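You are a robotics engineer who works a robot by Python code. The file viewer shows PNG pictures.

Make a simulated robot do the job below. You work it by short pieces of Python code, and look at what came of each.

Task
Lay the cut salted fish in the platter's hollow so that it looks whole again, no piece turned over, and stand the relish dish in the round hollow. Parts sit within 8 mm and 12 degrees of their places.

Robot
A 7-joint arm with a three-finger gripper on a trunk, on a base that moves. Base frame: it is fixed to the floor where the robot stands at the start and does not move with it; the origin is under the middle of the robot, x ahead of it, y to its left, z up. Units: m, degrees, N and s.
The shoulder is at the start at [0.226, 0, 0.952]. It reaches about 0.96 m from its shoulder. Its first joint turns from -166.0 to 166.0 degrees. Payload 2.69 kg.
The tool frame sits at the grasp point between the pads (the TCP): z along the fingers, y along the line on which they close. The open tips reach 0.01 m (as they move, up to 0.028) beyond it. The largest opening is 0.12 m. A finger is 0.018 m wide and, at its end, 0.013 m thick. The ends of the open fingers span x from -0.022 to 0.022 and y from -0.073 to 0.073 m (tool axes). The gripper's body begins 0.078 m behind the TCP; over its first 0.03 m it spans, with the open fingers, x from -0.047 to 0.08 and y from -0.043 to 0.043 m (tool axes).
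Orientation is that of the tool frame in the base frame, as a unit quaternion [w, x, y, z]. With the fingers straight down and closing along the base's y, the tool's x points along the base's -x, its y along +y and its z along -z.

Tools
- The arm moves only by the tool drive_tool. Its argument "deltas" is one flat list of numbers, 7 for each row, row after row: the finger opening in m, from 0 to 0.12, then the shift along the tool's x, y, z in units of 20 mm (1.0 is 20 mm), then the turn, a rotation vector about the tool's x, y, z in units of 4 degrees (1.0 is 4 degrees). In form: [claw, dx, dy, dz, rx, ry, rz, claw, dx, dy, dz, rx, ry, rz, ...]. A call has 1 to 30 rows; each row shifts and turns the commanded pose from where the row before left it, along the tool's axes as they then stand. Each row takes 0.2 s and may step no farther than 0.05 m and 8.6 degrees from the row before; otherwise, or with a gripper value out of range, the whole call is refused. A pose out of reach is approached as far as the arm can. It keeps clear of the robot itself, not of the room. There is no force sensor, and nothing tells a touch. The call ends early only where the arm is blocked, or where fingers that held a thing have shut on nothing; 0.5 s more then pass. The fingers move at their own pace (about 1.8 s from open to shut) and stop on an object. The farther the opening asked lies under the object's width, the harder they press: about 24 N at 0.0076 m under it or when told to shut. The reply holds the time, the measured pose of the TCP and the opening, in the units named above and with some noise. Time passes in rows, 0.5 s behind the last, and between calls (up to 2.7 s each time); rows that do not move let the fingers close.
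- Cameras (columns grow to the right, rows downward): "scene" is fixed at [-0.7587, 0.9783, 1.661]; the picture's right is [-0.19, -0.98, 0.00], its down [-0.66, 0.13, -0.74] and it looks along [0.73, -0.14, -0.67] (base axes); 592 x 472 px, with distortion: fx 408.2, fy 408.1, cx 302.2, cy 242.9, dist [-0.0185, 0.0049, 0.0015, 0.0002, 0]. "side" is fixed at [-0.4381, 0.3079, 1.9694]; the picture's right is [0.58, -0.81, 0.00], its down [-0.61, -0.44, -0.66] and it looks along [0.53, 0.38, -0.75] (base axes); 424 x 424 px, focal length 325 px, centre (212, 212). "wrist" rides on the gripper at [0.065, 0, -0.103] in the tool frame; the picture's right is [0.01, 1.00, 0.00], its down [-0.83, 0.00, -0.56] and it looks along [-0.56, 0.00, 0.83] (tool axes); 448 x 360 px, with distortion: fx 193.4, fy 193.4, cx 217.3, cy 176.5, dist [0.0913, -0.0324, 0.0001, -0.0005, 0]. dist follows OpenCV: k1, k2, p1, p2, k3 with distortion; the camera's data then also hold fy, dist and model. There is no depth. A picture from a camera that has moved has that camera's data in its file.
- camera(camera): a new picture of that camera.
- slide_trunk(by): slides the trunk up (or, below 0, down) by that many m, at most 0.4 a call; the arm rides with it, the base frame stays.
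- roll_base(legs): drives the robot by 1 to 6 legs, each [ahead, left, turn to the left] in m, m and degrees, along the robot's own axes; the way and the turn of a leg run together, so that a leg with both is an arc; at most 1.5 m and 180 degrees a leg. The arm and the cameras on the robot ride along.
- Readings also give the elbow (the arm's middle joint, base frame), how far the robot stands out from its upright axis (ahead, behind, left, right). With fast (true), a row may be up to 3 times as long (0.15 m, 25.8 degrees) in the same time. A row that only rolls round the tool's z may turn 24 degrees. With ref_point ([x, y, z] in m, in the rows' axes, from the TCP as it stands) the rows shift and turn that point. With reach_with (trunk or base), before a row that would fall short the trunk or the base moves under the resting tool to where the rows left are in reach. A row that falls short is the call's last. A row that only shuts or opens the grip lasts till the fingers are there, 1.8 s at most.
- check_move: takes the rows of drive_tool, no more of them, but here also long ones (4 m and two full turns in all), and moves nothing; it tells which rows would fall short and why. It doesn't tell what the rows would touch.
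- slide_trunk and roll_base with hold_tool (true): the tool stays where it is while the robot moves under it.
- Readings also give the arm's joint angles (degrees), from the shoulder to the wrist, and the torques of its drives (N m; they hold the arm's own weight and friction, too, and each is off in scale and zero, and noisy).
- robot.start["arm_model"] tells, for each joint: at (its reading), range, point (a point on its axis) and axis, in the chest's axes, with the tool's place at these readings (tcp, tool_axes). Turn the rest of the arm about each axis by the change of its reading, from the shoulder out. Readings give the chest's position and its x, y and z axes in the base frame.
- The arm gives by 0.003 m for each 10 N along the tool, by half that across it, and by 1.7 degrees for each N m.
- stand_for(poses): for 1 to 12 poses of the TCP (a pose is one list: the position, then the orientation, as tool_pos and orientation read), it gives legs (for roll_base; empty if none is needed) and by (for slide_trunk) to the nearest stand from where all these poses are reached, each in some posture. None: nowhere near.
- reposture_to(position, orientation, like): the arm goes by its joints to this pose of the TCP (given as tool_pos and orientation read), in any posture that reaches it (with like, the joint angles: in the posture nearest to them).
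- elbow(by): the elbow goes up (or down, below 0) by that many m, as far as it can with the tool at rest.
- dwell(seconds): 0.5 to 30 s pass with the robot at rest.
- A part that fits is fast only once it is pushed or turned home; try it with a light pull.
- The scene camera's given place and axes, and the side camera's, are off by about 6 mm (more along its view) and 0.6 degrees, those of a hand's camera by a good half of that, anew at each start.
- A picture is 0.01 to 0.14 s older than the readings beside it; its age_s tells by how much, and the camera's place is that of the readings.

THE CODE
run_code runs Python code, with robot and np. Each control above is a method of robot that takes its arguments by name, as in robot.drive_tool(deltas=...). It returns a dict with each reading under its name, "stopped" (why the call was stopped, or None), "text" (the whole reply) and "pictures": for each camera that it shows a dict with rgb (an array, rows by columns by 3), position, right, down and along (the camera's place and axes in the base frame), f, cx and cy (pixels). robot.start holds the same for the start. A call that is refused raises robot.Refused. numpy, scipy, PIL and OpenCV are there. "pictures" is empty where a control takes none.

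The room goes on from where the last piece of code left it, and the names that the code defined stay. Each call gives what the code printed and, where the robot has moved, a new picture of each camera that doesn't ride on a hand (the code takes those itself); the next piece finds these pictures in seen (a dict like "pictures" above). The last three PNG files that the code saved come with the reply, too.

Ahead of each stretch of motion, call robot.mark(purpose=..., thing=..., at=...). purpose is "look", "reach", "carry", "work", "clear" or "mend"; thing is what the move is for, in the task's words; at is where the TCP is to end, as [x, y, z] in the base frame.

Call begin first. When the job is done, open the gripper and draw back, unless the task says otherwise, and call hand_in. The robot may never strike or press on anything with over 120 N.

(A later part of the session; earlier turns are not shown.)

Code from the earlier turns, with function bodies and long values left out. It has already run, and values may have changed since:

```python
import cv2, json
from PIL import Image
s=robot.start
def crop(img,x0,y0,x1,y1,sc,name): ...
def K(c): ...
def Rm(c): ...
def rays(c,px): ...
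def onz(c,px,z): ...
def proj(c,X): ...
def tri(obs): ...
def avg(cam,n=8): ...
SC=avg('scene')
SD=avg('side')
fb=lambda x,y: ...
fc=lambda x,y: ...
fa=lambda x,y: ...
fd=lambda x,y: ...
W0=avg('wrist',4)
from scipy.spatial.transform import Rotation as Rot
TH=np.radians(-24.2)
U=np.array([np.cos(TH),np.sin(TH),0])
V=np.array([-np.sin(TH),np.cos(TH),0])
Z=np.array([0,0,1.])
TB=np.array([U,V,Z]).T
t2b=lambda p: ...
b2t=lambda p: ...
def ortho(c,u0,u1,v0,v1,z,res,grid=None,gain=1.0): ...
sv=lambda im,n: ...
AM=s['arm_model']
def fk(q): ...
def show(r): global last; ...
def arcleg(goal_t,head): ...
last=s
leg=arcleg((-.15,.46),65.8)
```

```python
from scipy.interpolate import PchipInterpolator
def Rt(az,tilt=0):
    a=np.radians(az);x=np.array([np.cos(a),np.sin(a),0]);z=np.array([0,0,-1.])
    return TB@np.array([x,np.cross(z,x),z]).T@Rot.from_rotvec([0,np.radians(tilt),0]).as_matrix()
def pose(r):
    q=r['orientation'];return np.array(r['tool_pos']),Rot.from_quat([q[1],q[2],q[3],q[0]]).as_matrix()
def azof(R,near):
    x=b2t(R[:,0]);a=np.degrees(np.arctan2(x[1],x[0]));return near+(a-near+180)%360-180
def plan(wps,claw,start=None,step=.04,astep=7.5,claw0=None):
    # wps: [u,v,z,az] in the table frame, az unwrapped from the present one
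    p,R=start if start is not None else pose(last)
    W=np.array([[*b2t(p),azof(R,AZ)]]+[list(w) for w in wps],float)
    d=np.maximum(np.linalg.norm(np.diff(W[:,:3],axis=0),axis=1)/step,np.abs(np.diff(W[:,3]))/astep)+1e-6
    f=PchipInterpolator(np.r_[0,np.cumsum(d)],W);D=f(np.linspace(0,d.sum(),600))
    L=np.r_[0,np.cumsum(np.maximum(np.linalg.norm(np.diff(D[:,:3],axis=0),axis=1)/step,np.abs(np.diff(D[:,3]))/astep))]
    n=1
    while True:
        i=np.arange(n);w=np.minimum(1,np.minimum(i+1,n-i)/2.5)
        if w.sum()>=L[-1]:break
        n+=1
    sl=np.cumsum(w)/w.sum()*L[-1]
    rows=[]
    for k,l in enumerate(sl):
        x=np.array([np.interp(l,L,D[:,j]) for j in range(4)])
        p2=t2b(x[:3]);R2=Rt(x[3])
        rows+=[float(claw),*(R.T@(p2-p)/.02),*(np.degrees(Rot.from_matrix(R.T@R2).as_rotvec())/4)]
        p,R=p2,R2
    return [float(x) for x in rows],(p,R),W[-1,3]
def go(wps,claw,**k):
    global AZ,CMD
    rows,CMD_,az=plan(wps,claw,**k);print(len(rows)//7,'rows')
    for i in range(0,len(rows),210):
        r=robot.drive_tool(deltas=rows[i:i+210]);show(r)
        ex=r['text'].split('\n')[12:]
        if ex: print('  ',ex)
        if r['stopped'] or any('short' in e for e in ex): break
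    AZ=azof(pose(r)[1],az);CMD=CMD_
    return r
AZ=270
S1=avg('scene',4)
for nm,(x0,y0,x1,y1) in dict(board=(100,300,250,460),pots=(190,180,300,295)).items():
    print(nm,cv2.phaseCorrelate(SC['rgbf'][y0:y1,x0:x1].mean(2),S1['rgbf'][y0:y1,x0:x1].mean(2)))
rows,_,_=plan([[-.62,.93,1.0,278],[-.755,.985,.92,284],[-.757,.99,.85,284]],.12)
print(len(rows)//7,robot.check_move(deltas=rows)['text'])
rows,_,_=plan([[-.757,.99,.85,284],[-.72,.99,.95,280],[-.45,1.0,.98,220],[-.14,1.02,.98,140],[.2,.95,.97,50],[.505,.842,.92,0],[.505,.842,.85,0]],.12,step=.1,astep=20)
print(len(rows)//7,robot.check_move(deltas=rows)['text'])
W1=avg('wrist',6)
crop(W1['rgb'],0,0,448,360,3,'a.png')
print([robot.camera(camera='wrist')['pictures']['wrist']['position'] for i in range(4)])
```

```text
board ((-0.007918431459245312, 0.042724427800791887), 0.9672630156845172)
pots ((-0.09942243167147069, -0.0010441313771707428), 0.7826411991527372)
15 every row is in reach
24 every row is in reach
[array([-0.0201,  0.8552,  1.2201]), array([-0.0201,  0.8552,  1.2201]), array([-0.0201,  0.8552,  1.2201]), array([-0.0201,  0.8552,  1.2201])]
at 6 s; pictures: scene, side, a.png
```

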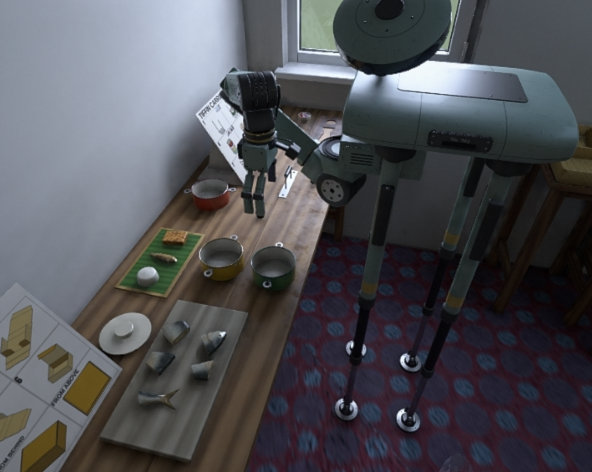

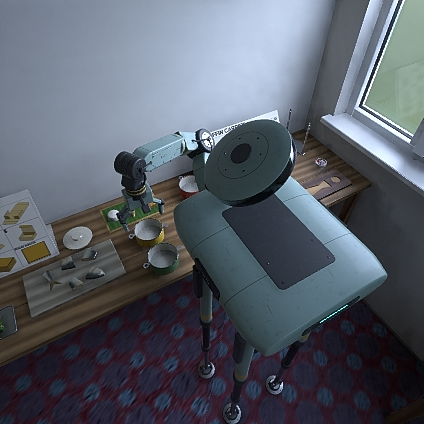

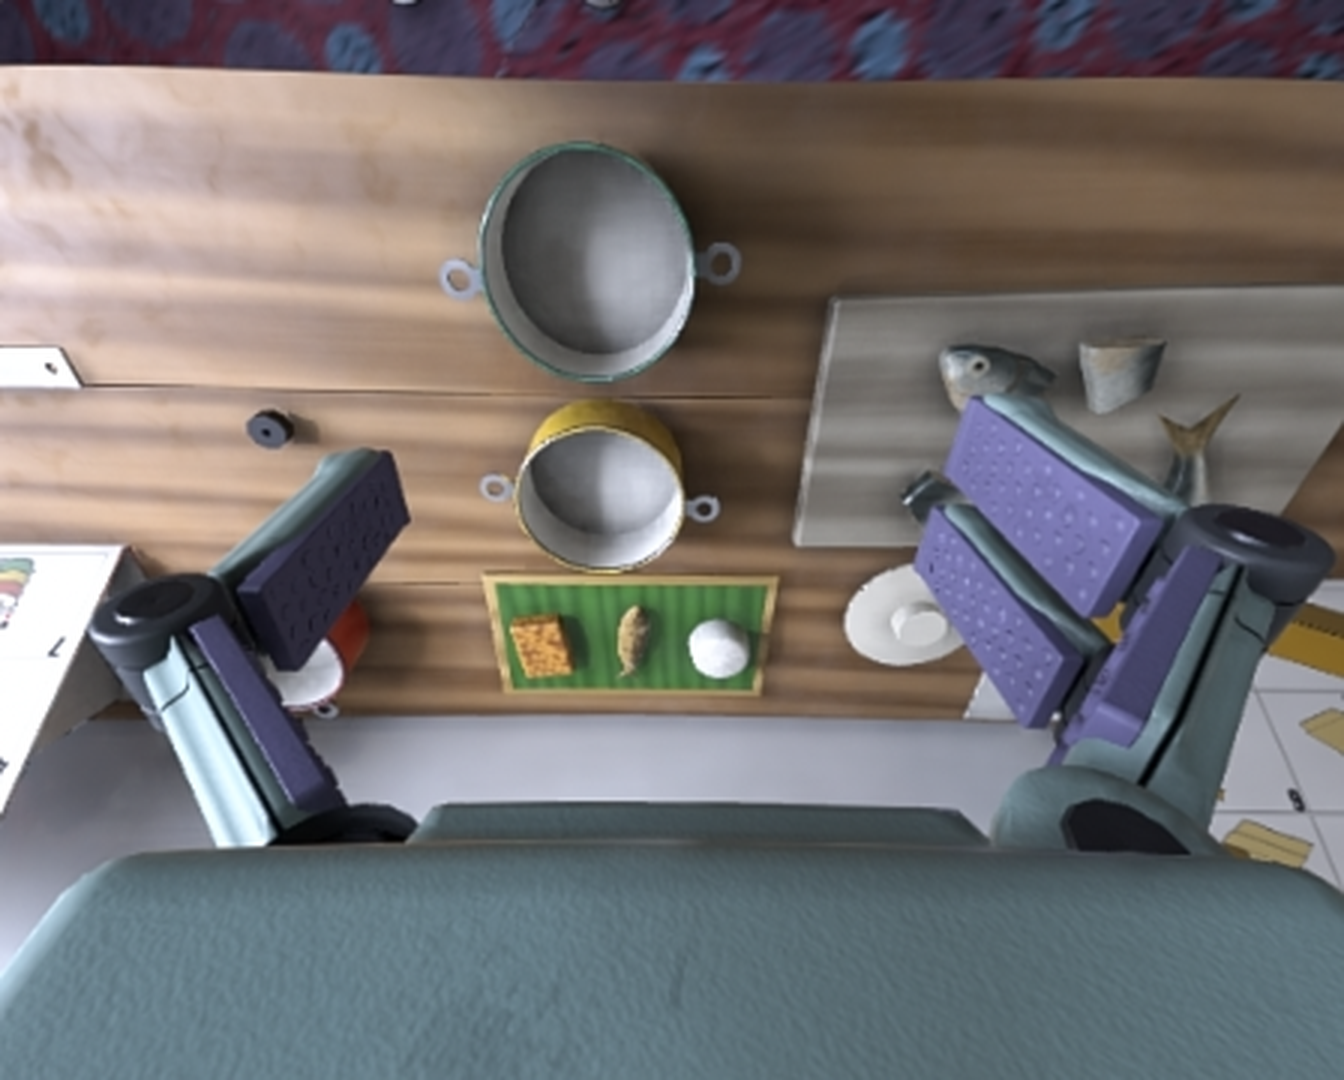

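```python
VIEWS={}
def snap(name,n=6):
    c=avg('wrist',n);c['tool']=pose(last);c['open']=last['opening'];VIEWS[name]=c;return c
W1['tool']=pose(last);VIEWS['w1']=W1
go([[-.53,.94,1.04,275],[-.645,.995,.965,279]],.12)
W2=snap('w2')
crop(W2['rgb'],0,0,448,360,3,'a.png')
sv(ortho(W2,-.87,-.47,.83,1.07,.84,.0003,.02,1.2),'b.png')
for c in (W1,W2):
    p,R=c['tool'];print(R.T@(c['position']-p),(R.T@Rm(c)).T)
```

```text
11 rows
t 8.3 stop None tcp(t) [-0.6436  0.9958  0.9639] az -81.24 z [ 0.0019  0.0035 -1.    ] open 0.1199
  q [-19.9, 106.8, -84.4, 74.7, -75.3, 99.7, -92.7] tq [0.25, 19.62, 9.08, -1.65, -0.21, 0.03, -0.01] elbow(t) [-0.2897  0.9972  1.1303] base [0.0589, 0.4757, 65.2] chest [0.1105, 0.5932, 1.0236]
   ['chest axes: [[0.4171, 0.9089, 0.0001], [-0.9089, 0.4171, 0.0001], [0.0001, -0.0001, 1.0]]']
[ 0.0663 -0.0017 -0.1013] [[ 0.0039  1.      0.0005]
 [-0.8305  0.0035 -0.557 ]
 [-0.557   0.0018  0.8305]]
[ 0.0647 -0.0009 -0.1041] [[ 0.0067  1.      0.0009]
 [-0.8296  0.006  -0.5584]
 [-0.5584  0.003   0.8296]]
at 8 s; pictures: scene, side, a.png, b.png
```

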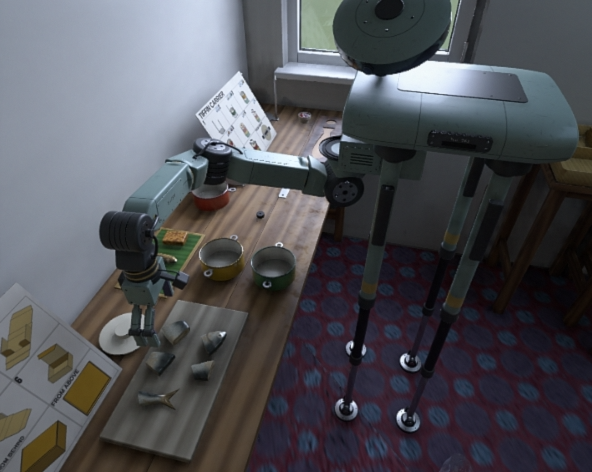

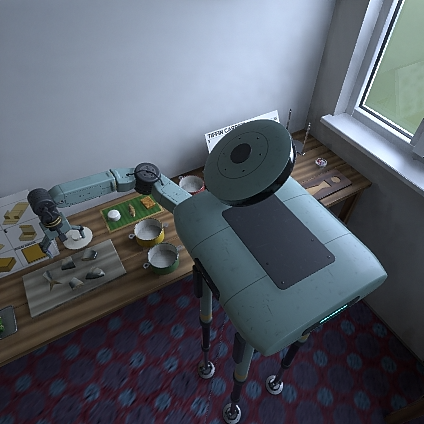

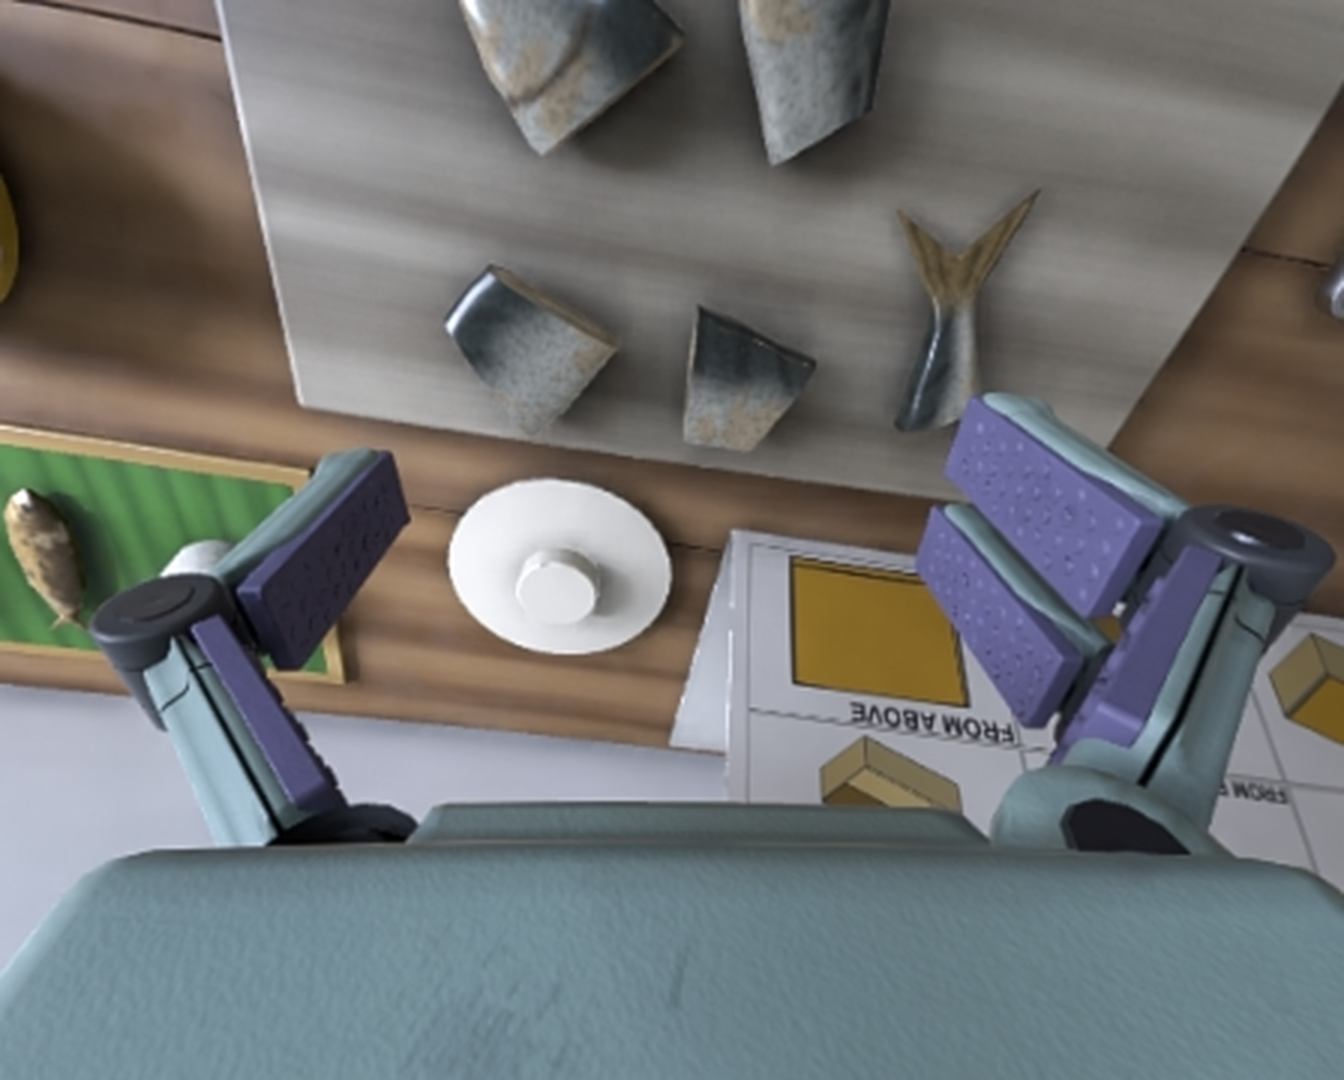

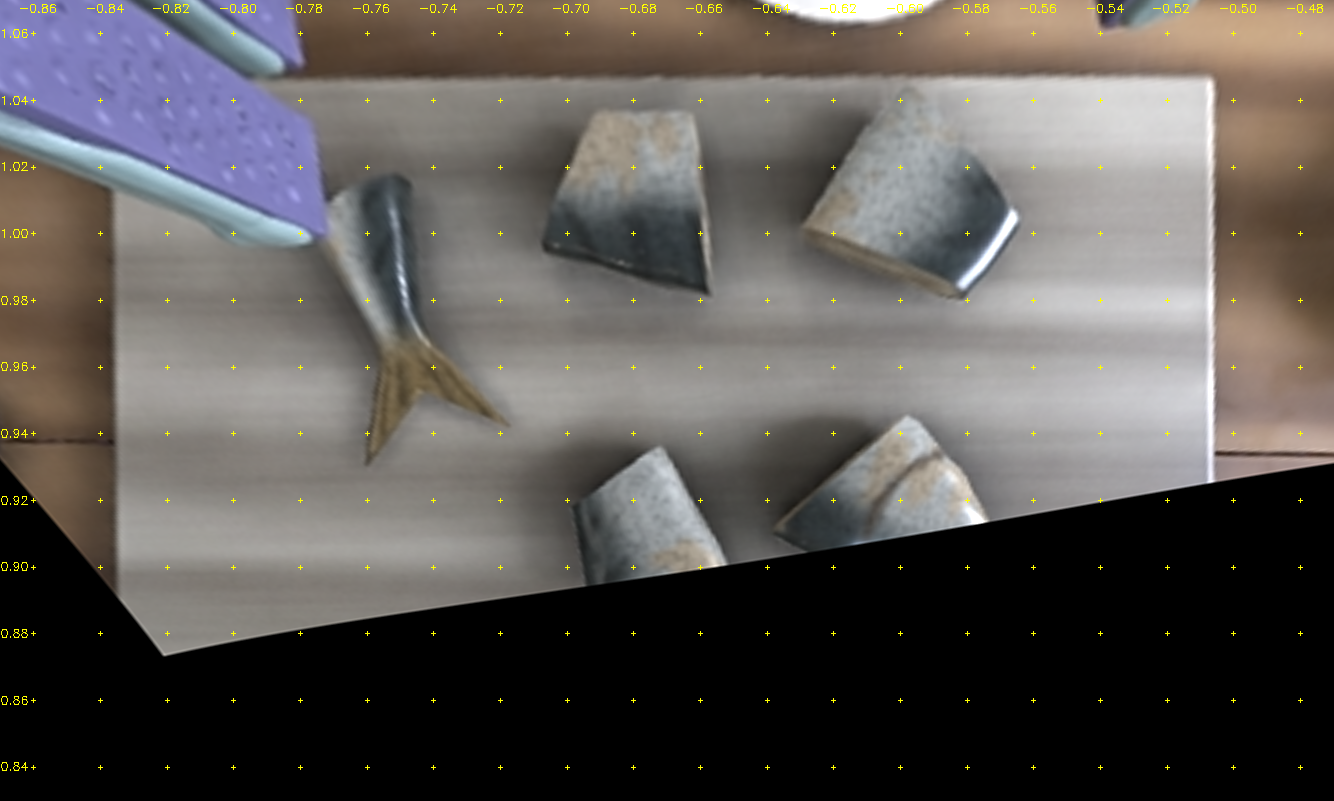

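```python
def go(wps,claw,**k):
    global AZ,CMD
    rows,CMD_,az=plan(wps,claw,start=k.pop('start',CMD),**k);print(len(rows)//7,'rows')
    for i in range(0,len(rows),210):
        r=robot.drive_tool(deltas=rows[i:i+210]);show(r)
        ex=[e for e in r['text'].split('\n') if e.split(':')[0] not in s]
        if ex: print('  ',ex)
        if r['stopped'] or any('short' in e for e in ex): break
    AZ=azof(pose(r)[1],az);CMD=CMD_
    p,R=pose(r);print('  meas-cmd mm',b2t(p-CMD[0])*1000,'deg',b2t(np.degrees(Rot.from_matrix(R@CMD[1].T).as_rotvec())))
    return r
def snap(name,n=6):
    c=avg('wrist',n);c['tool']=pose(last);c['open']=last['opening'];c['cmd']=CMD;c['q']=last['joint angles'];VIEWS[name]=c
    p,R=CMD;print('  cam in cmd',R.T@(c['position']-p),'in meas',c['tool'][1].T@(c['position']-c['tool'][0]));return c
W2['cmd']=CMD
print(W0['position'],CMD[1].T@(W2['position']-CMD[0]))
go([[-.735,.995,.925,284],[-.763,.997,.88,286]],.065)
W3=snap('w3')
crop(W3['rgb'],0,0,448,360,3,'a.png')
sv(np.vstack([ortho(c,-.87,-.47,.9,1.07,.815,.0003,.02,1.2) for c in (W2,W3)]),'b.png')
```

```text
[0.3125 0.2283 1.2215] [ 0.0645 -0.0019 -0.1028]
6 rows
t 10.1 stop None tcp(t) [-0.7636  0.9956  0.8784] az -74.08 z [-0.0001  0.0045 -1.    ] open 0.0651
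  q [-44.0, 98.6, -92.3, 39.6, -82.9, 95.2, -112.6] tq [-0.45, 23.86, 6.02, -0.64, 0.0, 0.22, -0.08] elbow(t) [-0.4118  0.9217  1.0776] base [0.0589, 0.4757, 65.2] chest [0.1106, 0.5933, 1.0236]
   ["joints allow a turn about the tool's z of: [280.0, -60.0]"]
  meas-cmd mm [-0.6125 -1.4319 -1.6   ] deg [ 0.2562  0.0074 -0.0752]
  cam in cmd [ 0.0656  0.0003 -0.1011] in meas [ 0.0639 -0.0009 -0.103 ]
at 10 s; pictures: scene, side, a.png, b.png
```

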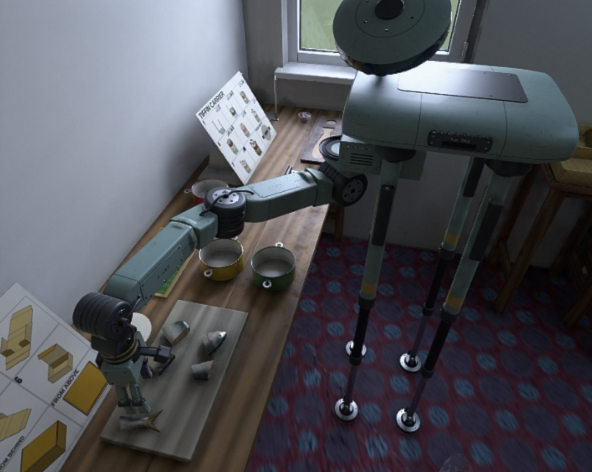

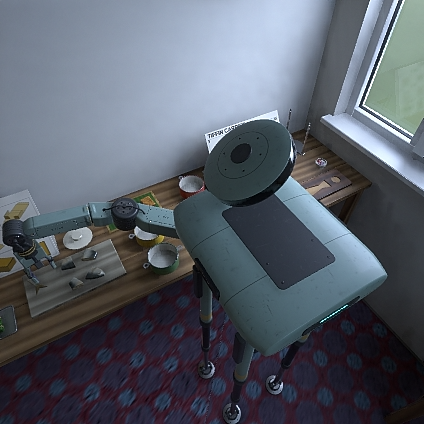

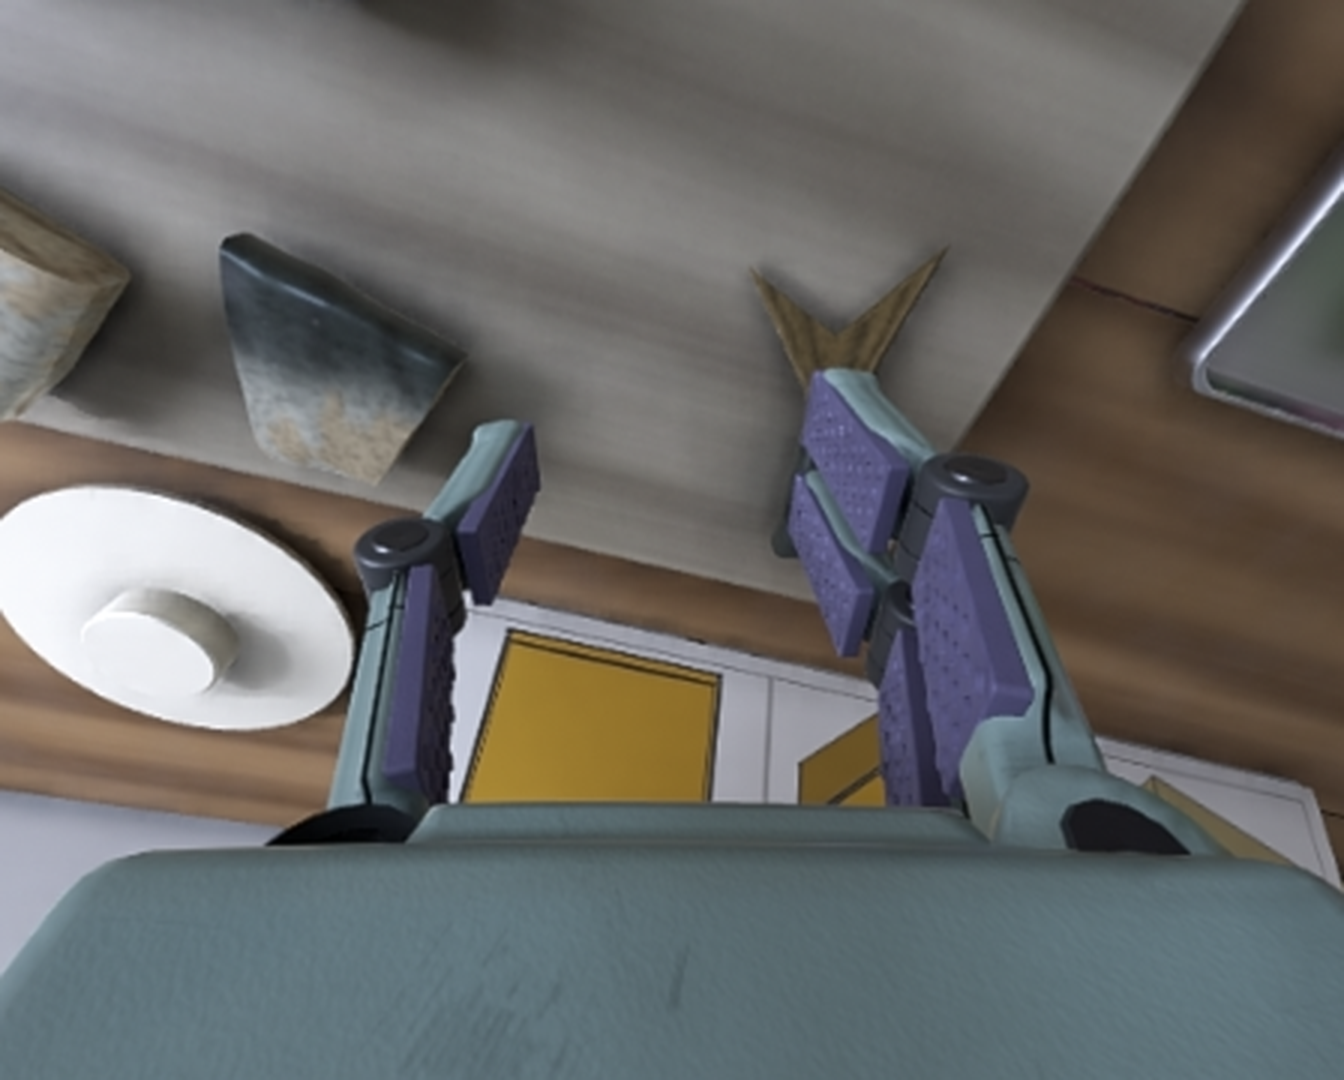

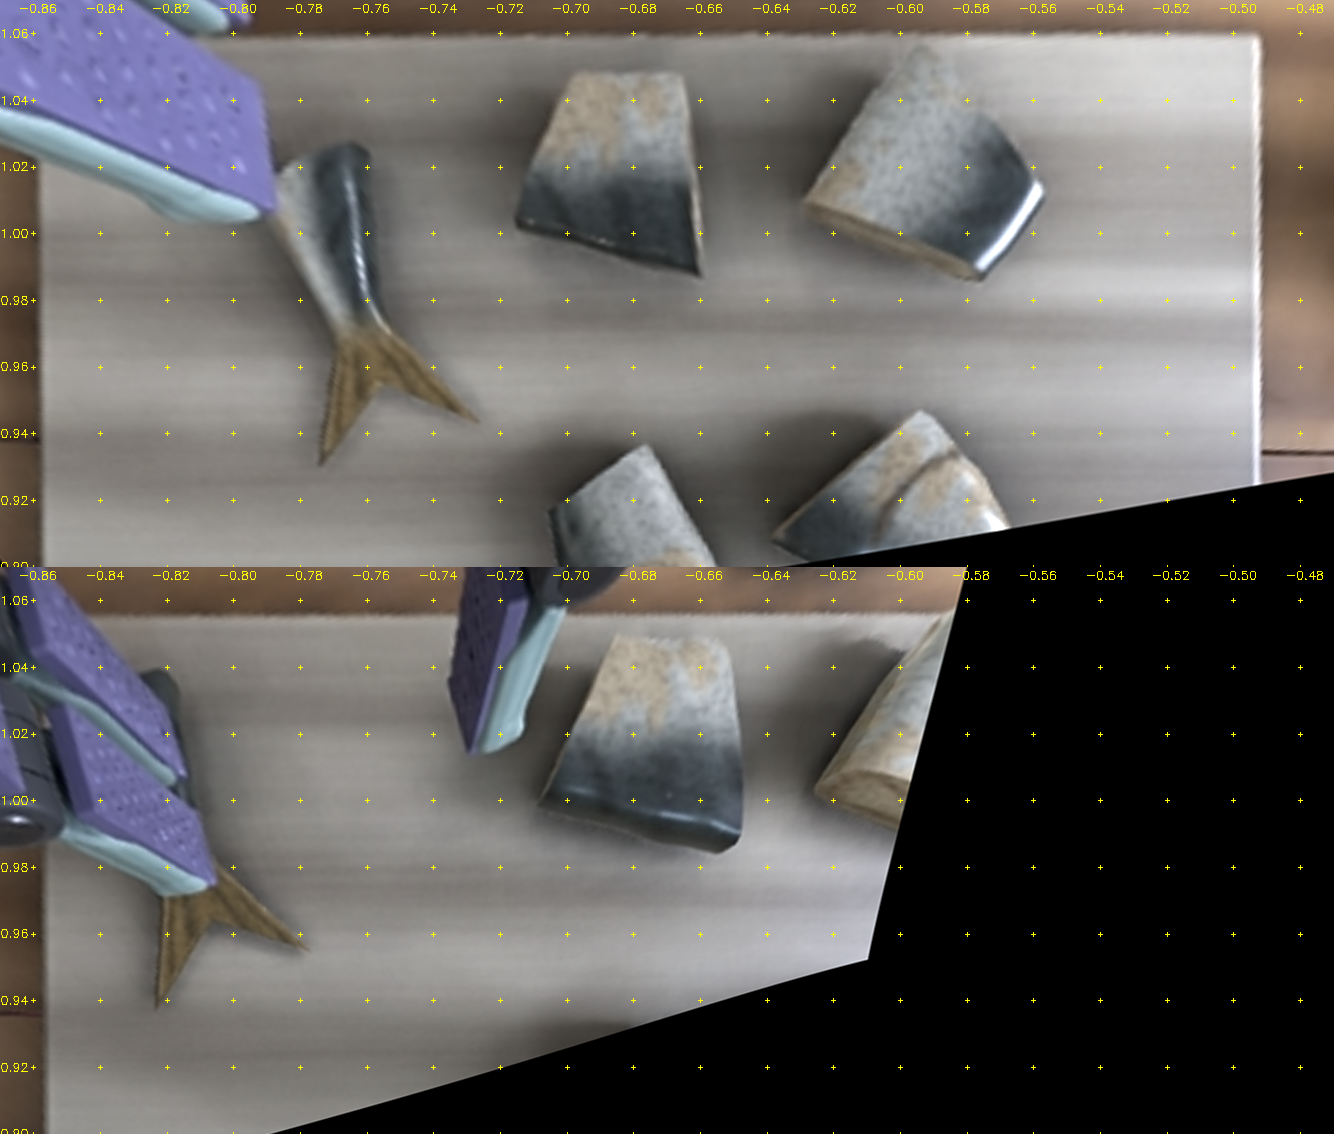

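```python
S2=avg('scene',6);D2=avg('side',6)
crop(S2['rgb'],80,280,260,472,6,'a.png')
crop(D2['rgb'],0,215,140,325,8,'b.png')
f3=lambda x,y:((x+.5)/3-.5,(y+.5)/3-.5)
for n,a,b in [('card corner',(732,531),(470,594)),('yellow c1',(791,557),(510,630)),('A back-tail',(816,362),(468,357)),('A belly tail',(750,451),(377,485)),('B belly tail',(619,348),(131,276)),('lid knob',(555,591),(152,650))]:
    X,e=tri([(W2,f3(*a)),(W3,f3(*b))]);print(n,b2t(X),e)
for n,a,b in [('board c',(795,545),(299,404)),('mat',(779,576),(312,469)),('mat2',(761,695),(346,684)),('lid knob',(920,625),(555,591))]:
    X,e=tri([(W1,f3(*a)),(W2,f3(*b))]);print(n,b2t(X),e)
```

```text
card corner [-0.7123  1.1223  0.7749] [array([0.4, 1. ]), array([-0.3, -1.3])]
yellow c1 [-0.7364  1.1071  0.8111] [array([-0.3, -0.8]), array([0.2, 1.1])]
A back-tail [-0.7116  0.9974  0.8247] [array([ 0.1, -1.7]), array([0.1, 2.6])]
A belly tail [-0.6927  1.038   0.8336] [array([-0.2, -1. ]), array([0.2, 1.5])]
B belly tail [-0.6295  1.0047  0.82  ] [array([-0. , -2.6]), array([0.6, 4.4])]
lid knob [-0.6111  1.1461  0.8178] [array([-0.3, -0.9]), array([0.2, 1.4])]
board c [-0.4905  1.0602  0.8112] [array([-0. ,  0.2]), array([ 0.1, -0.4])]
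mat [-0.4839  1.1018  0.7999] [array([ 0. , -0.1]), array([-0. ,  0.1])]
mat2 [-0.4824  1.2601  0.8023] [array([0. , 0.3]), array([ 0.1, -0.4])]
lid knob [-0.6121  1.1441  0.8204] [array([0. , 0.5]), array([ 0.2, -0.8])]
at 10 s; pictures: a.png, b.png
```

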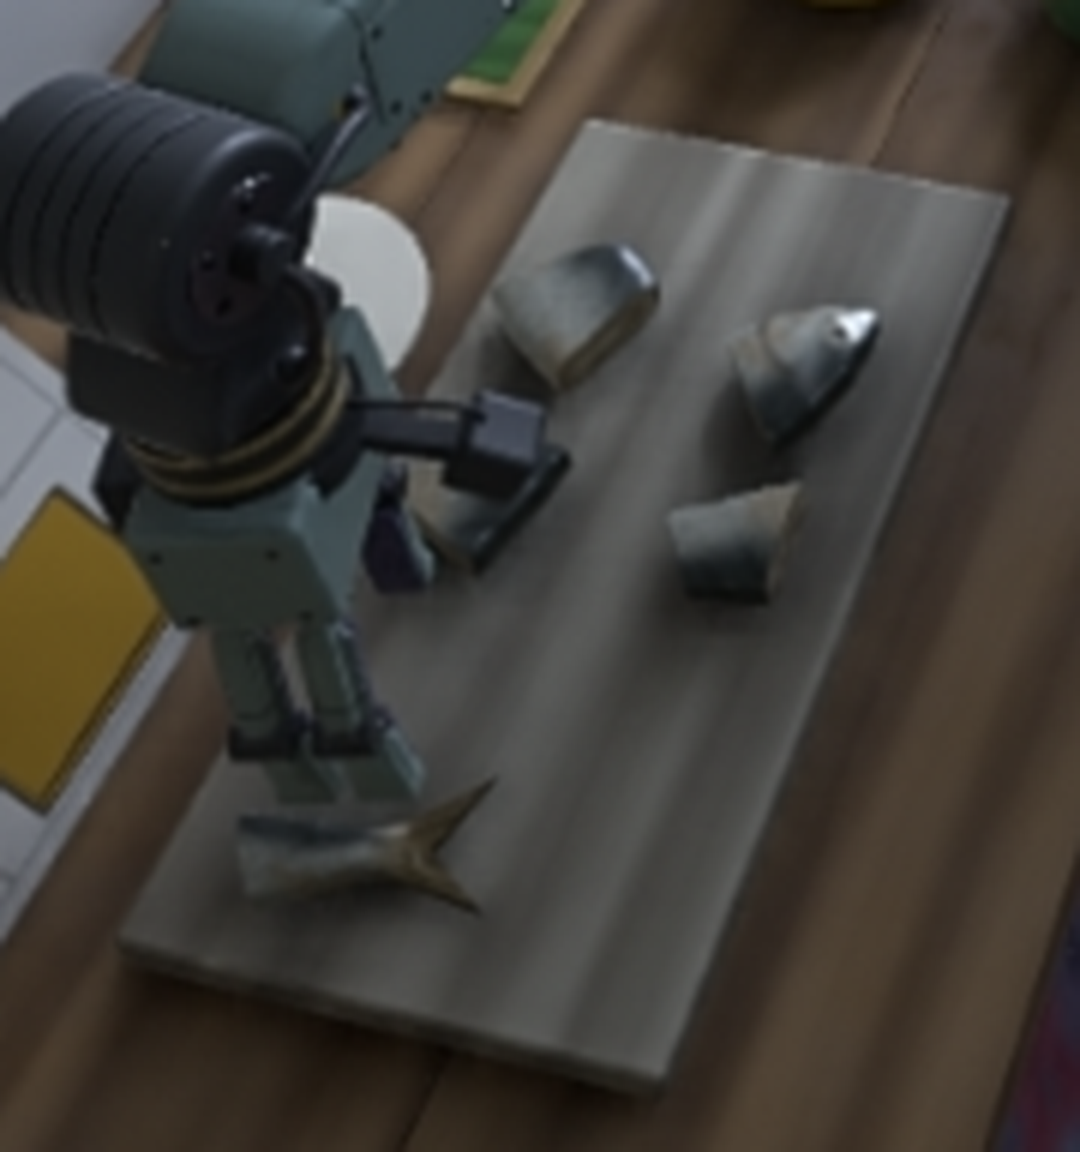

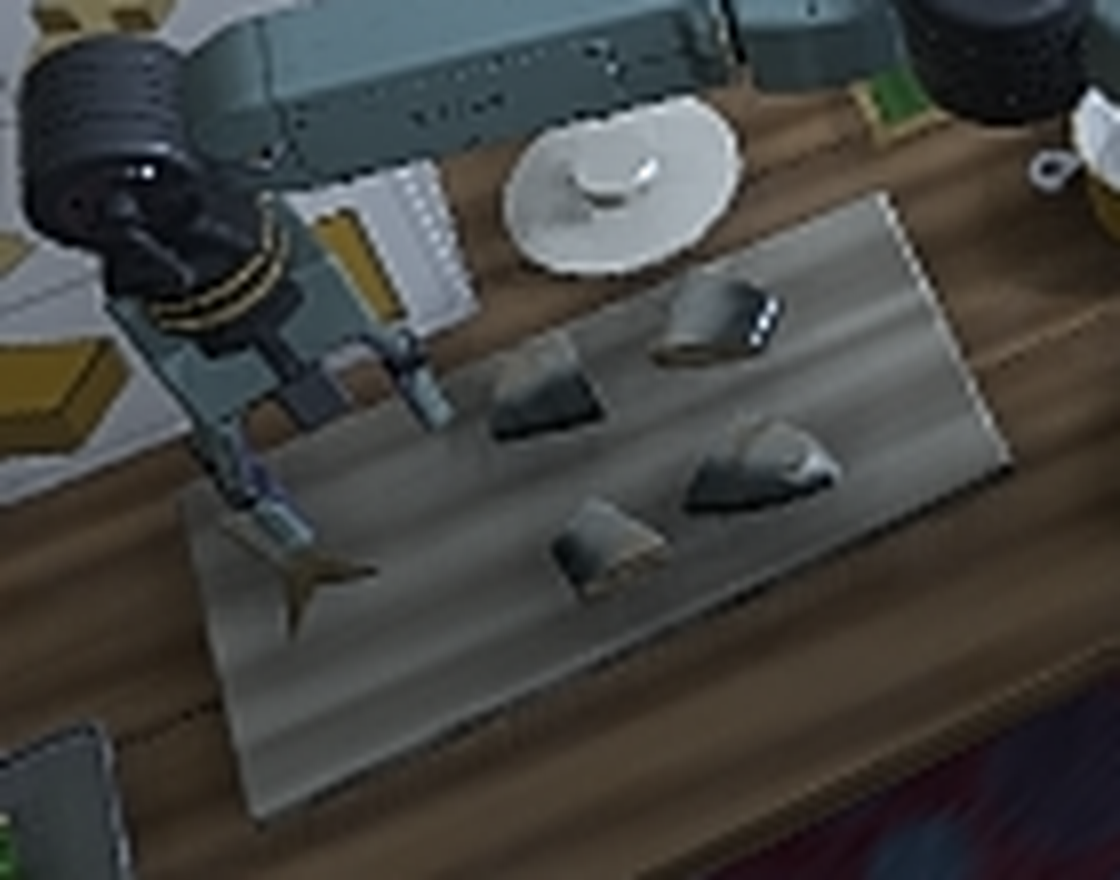

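```python
def zoom(img,x0,y0,x1,y1,sc,gain=1,gam=1,tick=10,pts=None):
    a=cv2.resize(np.float32(img[y0:y1,x0:x1]),None,fx=sc,fy=sc,interpolation=cv2.INTER_CUBIC)
    a=np.ascontiguousarray((255*np.clip(a*gain/255,0,1)**gam).astype(np.uint8))
    P=lambda x,y:(int(round((x-x0+.5)*sc-.5)),int(round((y-y0+.5)*sc-.5)))
    if tick:
        for x in range(-(-x0//tick)*tick,x1,tick):
            cv2.putText(a,str(x),(P(x,0)[0]-12,11),0,.4,(255,255,0),1)
            for y in range(-(-y0//tick)*tick,y1,tick): cv2.drawMarker(a,P(x,y),(255,255,0),0,3)
        for y in range(-(-y0//tick)*tick,y1,tick): cv2.putText(a,str(y),(0,P(0,y)[1]+4),0,.4,(255,255,0),1)
    if pts is not None:
        for L,col in pts:
            for p in L:
                if np.all(np.abs(p)<2000): cv2.circle(a,P(*p),1,col,-1)
    return a
sv(np.hstack([zoom(W2['rgbf'],70,125,150,250,7,1.3),zoom(W2['rgbf'],295,125,395,250,7,1.1)]),'a.png')
sv(np.hstack([zoom(W3['rgbf'],135,115,195,225,9,1.5),zoom(W3['rgbf'],250,115,320,225,9,1.3)]),'b.png')
Rc0=Rot.from_matrix([c['tool'][1].T@Rm(c) for c in (W1,W2,W3)]+[pose(s)[1].T@Rm(W0)]).mean().as_matrix()
tc0=np.mean([c['tool'][1].T@(c['position']-c['tool'][0]) for c in (W1,W2,W3)]+[pose(s)[1].T@(W0['position']-pose(s)[0])],0)
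print(Rc0.T,tc0)
def mkcam(base,t,R):
    c=dict(base);c['position']=np.array(t);c['right'],c['down'],c['along']=R.T;return c
CT=mkcam(W2,[.065,0,-.103],Rc0)
def ony(c,px,y):
    d=rays(c,px);o=c['position'];return o+d*((y-o[1])/d[:,1])[:,None]
print(ony(CT,[f3(388,451),f3(410,519),f3(300,669),f3(257,590)],-.06))
print(ony(CT,[f3(978,397),f3(945,473),f3(935,507),f3(915,567),f3(1143,518),f3(1088,618),f3(1063,660),f3(1028,728)],.06))
print(ony(CT,[f3(532,424),f3(540,486),f3(491,604),f3(472,530)],-.0325))
print(ony(CT,[f3(816,372),f3(801,440),f3(797,476),f3(787,530),f3(895,462),f3(868,550),f3(860,590),f3(842,657)],.0325))
```

```text
[[ 0.0048  1.      0.0008]
 [-0.8306  0.0045 -0.5568]
 [-0.5568  0.002   0.8307]] [ 0.0645 -0.0012 -0.1029]
[[ 0.0049 -0.06    0.0186]
 [-0.0143 -0.06    0.02  ]
 [-0.012  -0.06   -0.0312]
 [ 0.0063 -0.06   -0.0322]]
[[ 0.0246  0.06    0.0019]
 [ 0.0076  0.06    0.0043]
 [-0.0003  0.06    0.0038]
 [-0.0164  0.06    0.004 ]
 [ 0.0253  0.06   -0.0406]
 [ 0.0092  0.06   -0.0408]
 [ 0.0008  0.06   -0.0406]
 [-0.014   0.06   -0.041 ]]
[[ 0.0008 -0.0325  0.0443]
 [-0.0186 -0.0325  0.0447]
 [-0.0136 -0.0325 -0.0128]
 [ 0.006  -0.0325 -0.015 ]]
[[ 0.0263  0.0325  0.0115]
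 [ 0.0105  0.0325  0.014 ]
 [ 0.0025  0.0325  0.0124]
 [-0.0127  0.0325  0.0134]
 [ 0.0289  0.0325 -0.0324]
 [ 0.0137  0.0325 -0.0314]
 [ 0.0066  0.0325 -0.0322]
 [-0.0084  0.0325 -0.0319]]
at 10 s; pictures: a.png, b.png
```

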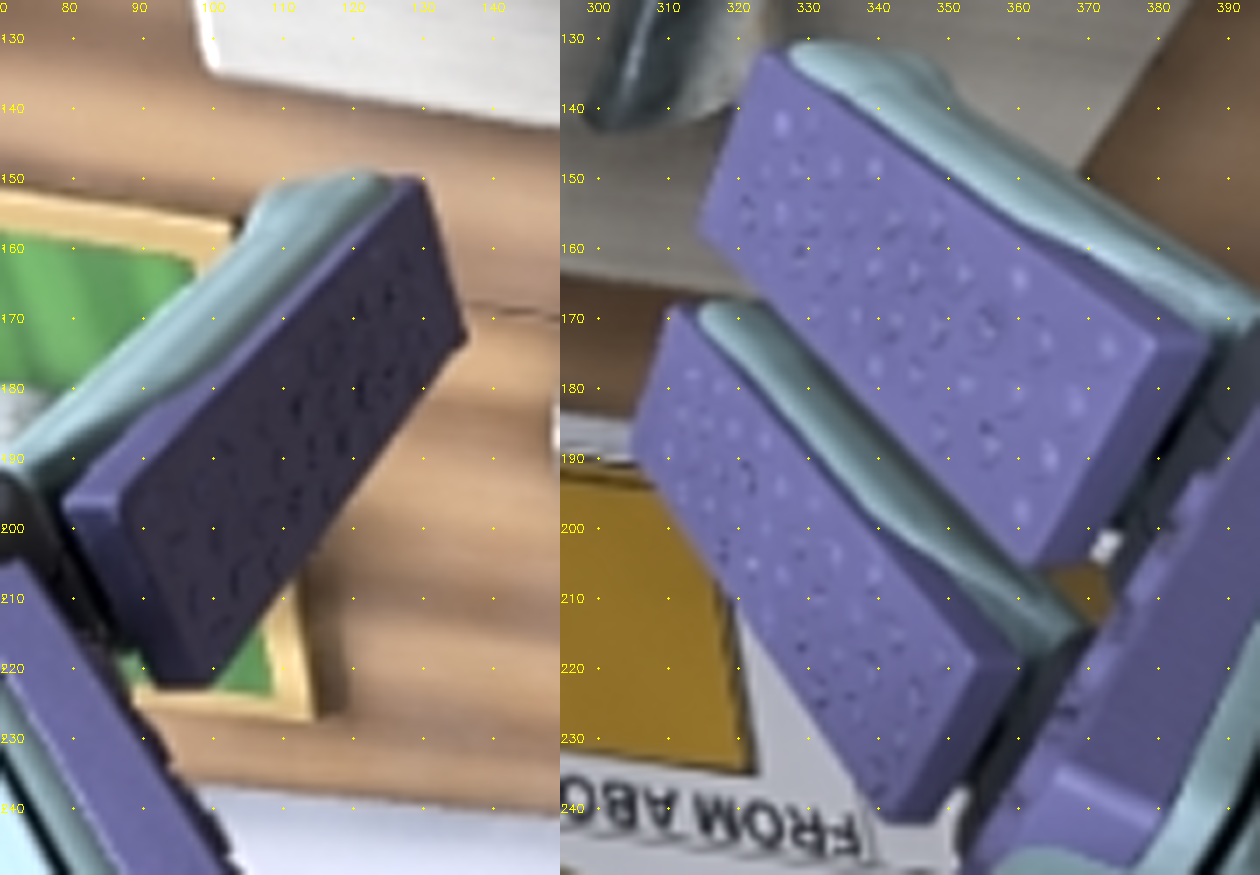

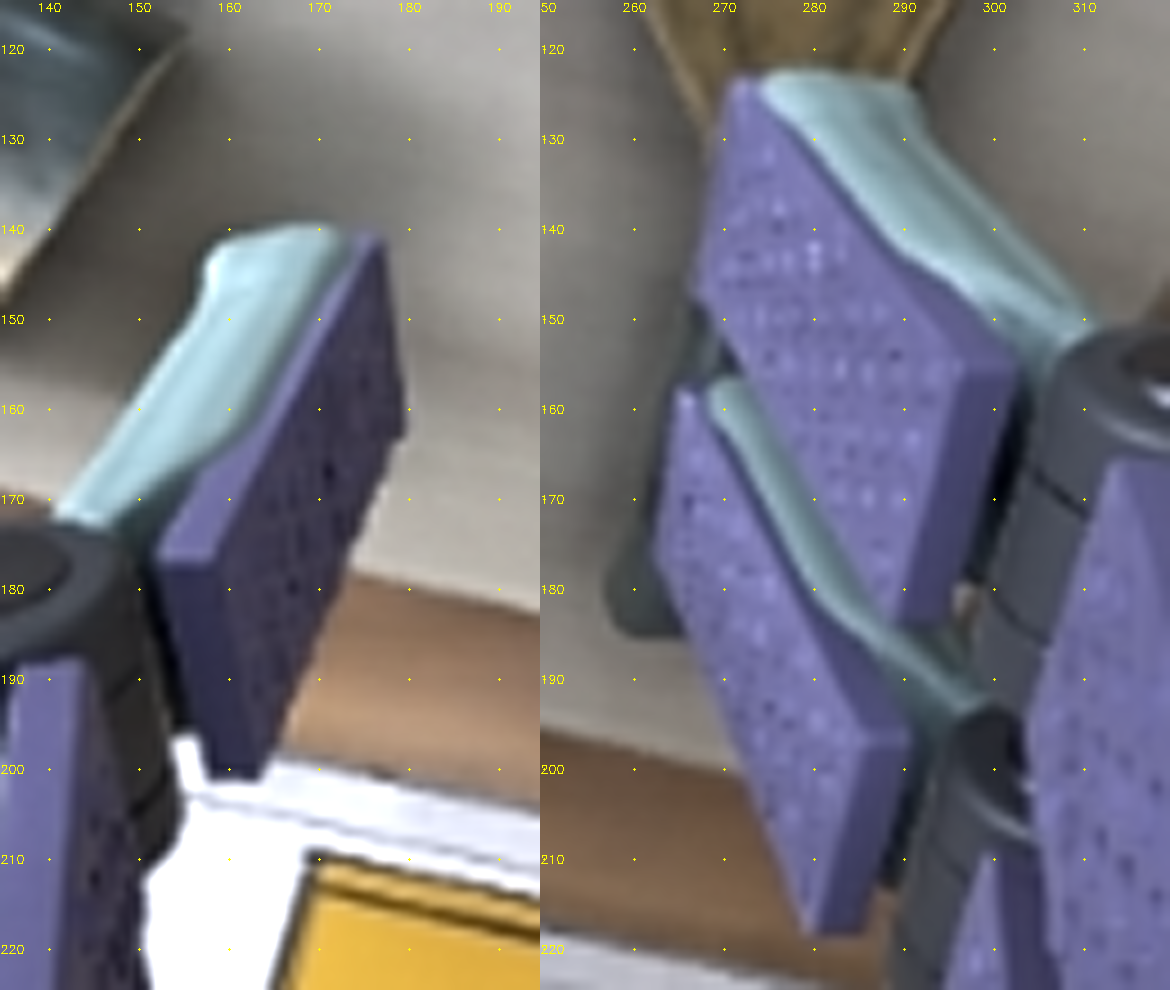

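```python
from scipy.optimize import least_squares
from scipy.ndimage import map_coordinates, gaussian_filter
VIEWS['sc']=SC;VIEWS['sd']=SD
FING=[] # (opening, side, x, tip?, px)
for o,L in {0.1199:[(-1,.009,1,(130,150)),(-1,-.009,1,(136.6,173)),(-1,-.009,0,(99.5,222.8)),(-1,.009,0,(86.3,196.3)),(1,.022,1,(323.5,131.3)),(1,.004,1,(314,157.5)),(1,-.004,1,(310.5,168.2)),(1,-.022,1,(304.3,189)),(1,.022,0,(379.8,173.5)),(1,.004,0,(361,205.8)),(1,-.004,0,(354,219)),(1,-.022,0,(341,242.3))],
 0.0651:[(-1,.009,1,(177.3,140.3)),(-1,-.009,1,(179.7,162.3)),(-1,-.009,0,(163.5,201.2)),(-1,.009,0,(158,176.5)),(1,.022,1,(270.8,123)),(1,.004,1,(266.4,147.2)),(1,-.004,1,(264.8,157.2)),(1,-.022,1,(261.8,177)),(1,.022,0,(296.5,155)),(1,.004,0,(289.3,184)),(1,-.004,0,(285.7,196)),(1,-.022,0,(280,218.6))]}.items():
    FING+=[(o,*l) for l in L]
def corner(v,p,w=3):
    g=VIEWS[v]['rgbf'].mean(2).astype(np.float32)
    q=cv2.cornerSubPix(g,np.float32([[p]]),(w,w),(-1,-1),(3,40,.001))[0,0]
    return q if np.linalg.norm(q-p)<1.2 else np.array(p)
OBS=[]
def ob(n,**k):
    for v,p in k.items(): OBS.append((v,n,np.array(p,float)))
ob('mat1',w1=f3(779,576),w2=f3(312,469),sc=fa(150,42),sd=(300/3-.33,631/3-.33)) if 0 else None
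ob('mat1',w1=f3(779,576),w2=f3(312,469),sc=fa(458,105),sd=fd(803,65))
ob('mat2',w1=f3(761,695),w2=f3(346,684),sc=fa(149,42))
ob('yc1',w2=f3(790,556),w3=f3(509,629),sc=fa(128,587),sd=fd(327,238))
ob('cardc',w2=f3(733,530),w3=f3(483,594),sc=fa(193,535),sd=fd(397,232)) if 0 else None
ob('eye',w1=f3(979,366),sc=fa(779,331),sd=fd(714,385))
ob('tt1',w1=f3(1158,412),w2=f3(897,208),sc=fa(538,652),sd=fd(417,467))
ob('tt2',w1=f3(1241,393),w2=f3(1042,187),sc=fa(515,777),sd=fd(324,529))
ob('bc1',w1=f3(795,545),w2=f3(299,404),sc=fa(528,120),sd=fd(804,113))
ob('bc2',w1=f3(832,299),sc=fa(950,197),sd=fd(935,388))
for n,a,b in [('p1',(367,622),(187,537)),('p2',(641,657),(316,664)),('p3',(772,256),(817,425)),('round',(641,288),(686,396)),('dish',(402,224),(570,255)),('knob',(485,804),(95,702))]:
    ob(n,sc=fb(*a),sd=fc(*b))
ob('knob2',w1=f3(266,431),sc=(520.5/2-.25,427/2-.25),sd=(607/3-.33,657/3-.33))
def edgepts(c,A,B,n=25,w=4,thr=3):
    X=t2b(np.linspace(A,B,n));Xc=(X-c['position'])@Rm(c);ok=(Xc[:,2]>0)&((Xc[:,0]**2+Xc[:,1]**2)/Xc[:,2]**2<2.2)
    p=proj(c,X);p2=proj(c,X+t2b(np.array(B)-A)*1e-3);out=[]
    for a,b in zip(p[ok],p2[ok]):
        H,Wd=c['rgbf'].shape[:2]
        if not(5<a[0]<Wd-5 and 5<a[1]<H-5):continue
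        t=(b-a)/np.linalg.norm(b-a);nn=np.array([-t[1],t[0]]);ss=np.arange(-w,w+.01,.1)
        pr=np.mean([[map_coordinates(c['rgbf'][...,k],(a+j*t+ss[:,None]*nn).T[::-1],order=1) for k in range(3)] for j in (-2,-1,0,1,2)],0)
        g=np.linalg.norm(gaussian_filter(pr,(0,6),order=(0,1)),axis=0)*10;i=g.argmax()
        if g[i]>thr and 3<i<len(ss)-4: out.append(a+ss[i]*nn)
    return np.array(out).reshape(-1,2)
EDG=[]
zb=.812
def ed(v,side,a,b,c=None,w=4):
    c=c or VIEWS[v];k={'u0':-.860,'u1':-.491,'v0':.859,'v1':1.059}[side]
    A,B=([k,a,zb],[k,b,zb]) if side[0]=='u' else ([a,k,zb],[b,k,zb])
    EDG.append((v,side,edgepts(c,A,B,12,w)))
ed('w1','v1',-.57,-.50);ed('w1','u1',.87,1.05)
ed('w2','v1',-.78,-.50);ed('w2','u1',.93,1.05);ed('w2','u0',.9,1.0)
ed('w3','v1',-.69,-.61);ed('w3','v1',-.81,-.745);ed('w3','u0',.89,.98)
def solve(verbose=True):
    global CAM,PTS,CT,BRD,MOUNT,ZT,TOOL
    vs=sorted({o[0] for o in OBS}|{e[0] for e in EDG});ps=sorted({o[1] for o in OBS});ops=sorted({f[0] for f in FING})
    X0=[tri([(VIEWS[v],p) for v,m,p in OBS if m==n])[0] for n in ps]
    x0=np.r_[np.zeros(6+6*len(vs)),[-.860,-.491,.859,1.059,0,zb],[0,.047],[.02]*len(ops),np.ravel(X0)]
    def un(x):
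        Rc=Rot.from_rotvec(x[3:6]).as_matrix()@Rc0;tc=tc0+x[:3];cams={};tools={}
        for i,v in enumerate(vs):
            d=x[6+6*i:12+6*i];c=VIEWS[v];dR=Rot.from_rotvec(d[3:]).as_matrix()
            if 'tool' in c:
                p,R=toolest(c);R=dR@R;p=p+d[:3];cams[v]=mkcam(c,p+R@tc,R@Rc);tools[v]=(p,R)
            else: cams[v]=mkcam(c,c['position']+d[:3],dR@Rm(c))
        k=6+6*len(vs)
        return tc,Rc,cams,x[k:k+6],x[k+6:k+8+len(ops)],dict(zip(ps,x[k+8+len(ops):].reshape(-1,3))),tools
    def res(x,det=False):
        tc,Rc,cams,b,f,pts,_=un(x);r=[x[:3]/.004,x[3:6]/np.radians(.4)]
        for i,v in enumerate(vs):
            d=x[6+6*i:12+6*i];r+=[d[:3]/.0006,d[3:]/np.radians(.08)] if 'tool' in VIEWS[v] else [d[:3]/.008,d[3:]/np.radians(.6)]
        ct=mkcam(W2,tc,Rc)
        e=proj(ct,[[xx,sd*(o/2+f[0]),f[2+ops.index(o)]-(0 if tip else f[1])] for o,sd,xx,tip,p in FING])-[q[4] for q in FING]
        if det:print('fing rms',e.std())
        r+=[e.ravel()/.5,[f[0]/.0005,(f[2+ops.index(.1199)]-.010)/.0006]]
        for v,n,p in OBS:
            e=proj(cams[v],pts[n])[0]-p;r.append(e/.4)
            if det and np.abs(e).max()>.7:print(v,n,e)
        for v,sd,p in EDG:
            Xb=onz(cams[v],p,b[5]);X=b2t(Xb);du=X[:,0]+.675;dv=X[:,1]-.96
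            e=(X[:,0]+b[4]*dv-b[int(sd[1])]) if sd[0]=='u' else (X[:,1]-b[4]*du-b[2+int(sd[1])])
            r.append(e/(np.linalg.norm(Xb-cams[v]['position'],axis=1)/cams[v]['f']*.7))
            if det:print(v,sd,np.round(e*1000,1))
        return np.concatenate(r)
    o=least_squares(res,x0,x_scale=.001,loss='soft_l1',f_scale=2)
    tc,Rc,CAM,BRD,f,PTS,TOOL=un(o.x);MOUNT=(tc,Rc);CT=mkcam(W2,tc,Rc);ZT=dict(zip(ops,f[2:]))
    if verbose:
        res(o.x,True);print('mount',tc,np.degrees(o.x[3:6]),'board',BRD,'f',f)
        for i,v in enumerate(vs):print(v,o.x[6+6*i:9+6*i]*1000,np.degrees(o.x[9+6*i:12+6*i]))
        for n in ps:print(n,b2t(PTS[n]))
def toolest(c):
    R1=Rm(c)@Rc0.T;p1=c['position']-R1@tc0;p,R=c['tool']
    return (p+p1)/2,Rot.from_matrix([R,R1]).mean().as_matrix()
solve()
```

```text
fing rms 0.8833269625770249
w1 v1 [ 0.5  0.1  0.1  0.1 -0.2 -0.2 -0.2 -0.2 -0.3 -0.6 -0.6 -0.6]
w1 u1 [-2.9 -1.9  0.4  0.9  0.5  0.9  1.1  0.6  0.6  1.1 -0.2 -0.1]
w2 v1 [-0.4 -0.2 -0.1 -0.2  0.4  0.  -0.1  0.2 -0.1  0.2 -0.1 -0.3]
w2 u1 [ 0.   0.1  0.1  0.   0.   0.  -0.  -0.  -0.2 -0.2 -0.2 -0.2]
w2 u0 [-0.5 -0.5 -0.4 -0.2 -0.4 -0.2 -0.2 -0.2 -0.2  0.   0.2  0.3]
w3 v1 [ 0.1  0.2 -0.   0.1  0.2 -0.   0.2  0.1  0.2  0.3  0.2  0.2]
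w3 v1 [-0.1 -0.1 -0.1 -0.1 -0.1 -0.1  0.  -0.1  0.   0.  -0.1 -0. ]
w3 u0 [-0.4 -0.6  0.   0.1  0.3  0.5  0.3  0.4  0.2 -0.1 -0.2  0.3]
mount [ 0.0652 -0.0037 -0.1081] [0.1072 0.7494 0.068 ] board [-0.8582 -0.4838  1.1665  1.0578  0.0021  0.8127] f [0.0018 0.0488 0.0267 0.0101]
sc [-8.724   2.4786  2.5686] [-0.3475  0.467  -0.1791]
sd [ 0.785  -2.1605  2.2644] [-0.1532  0.1362  0.0207]
w1 [ 0.6552  0.9517 -0.0517] [ 0.0917 -0.0899 -0.0517]
w2 [ 0.0437 -0.7303 -0.0875] [-0.0296 -0.0347 -0.0049]
w3 [-0.6625 -0.1242  0.1125] [ 0.007   0.0504 -0.0433]
bc1 [-0.4863  1.0558  0.8149]
bc2 [-0.4846  0.8587  0.8132]
dish [0.6491 0.964  0.8376]
eye [-0.5808  0.8975  0.8364]
knob [0.1573 0.8178 0.8207]
knob2 [-0.0825  0.9502  0.8181]
mat1 [-0.4791  1.0969  0.8032]
mat2 [-0.4777  1.2543  0.8045]
p1 [0.2822 0.8963 0.8231]
p2 [0.2848 0.7751 0.8221]
p3 [0.6901 0.7759 0.8211]
round [0.6345 0.8354 0.823 ]
tt1 [-0.7224  0.9388  0.8188]
tt2 [-0.7694  0.9255  0.821 ]
yc1 [-0.7319  1.1035  0.8134]
at 10 s; pictures: none, as the robot has not moved
```

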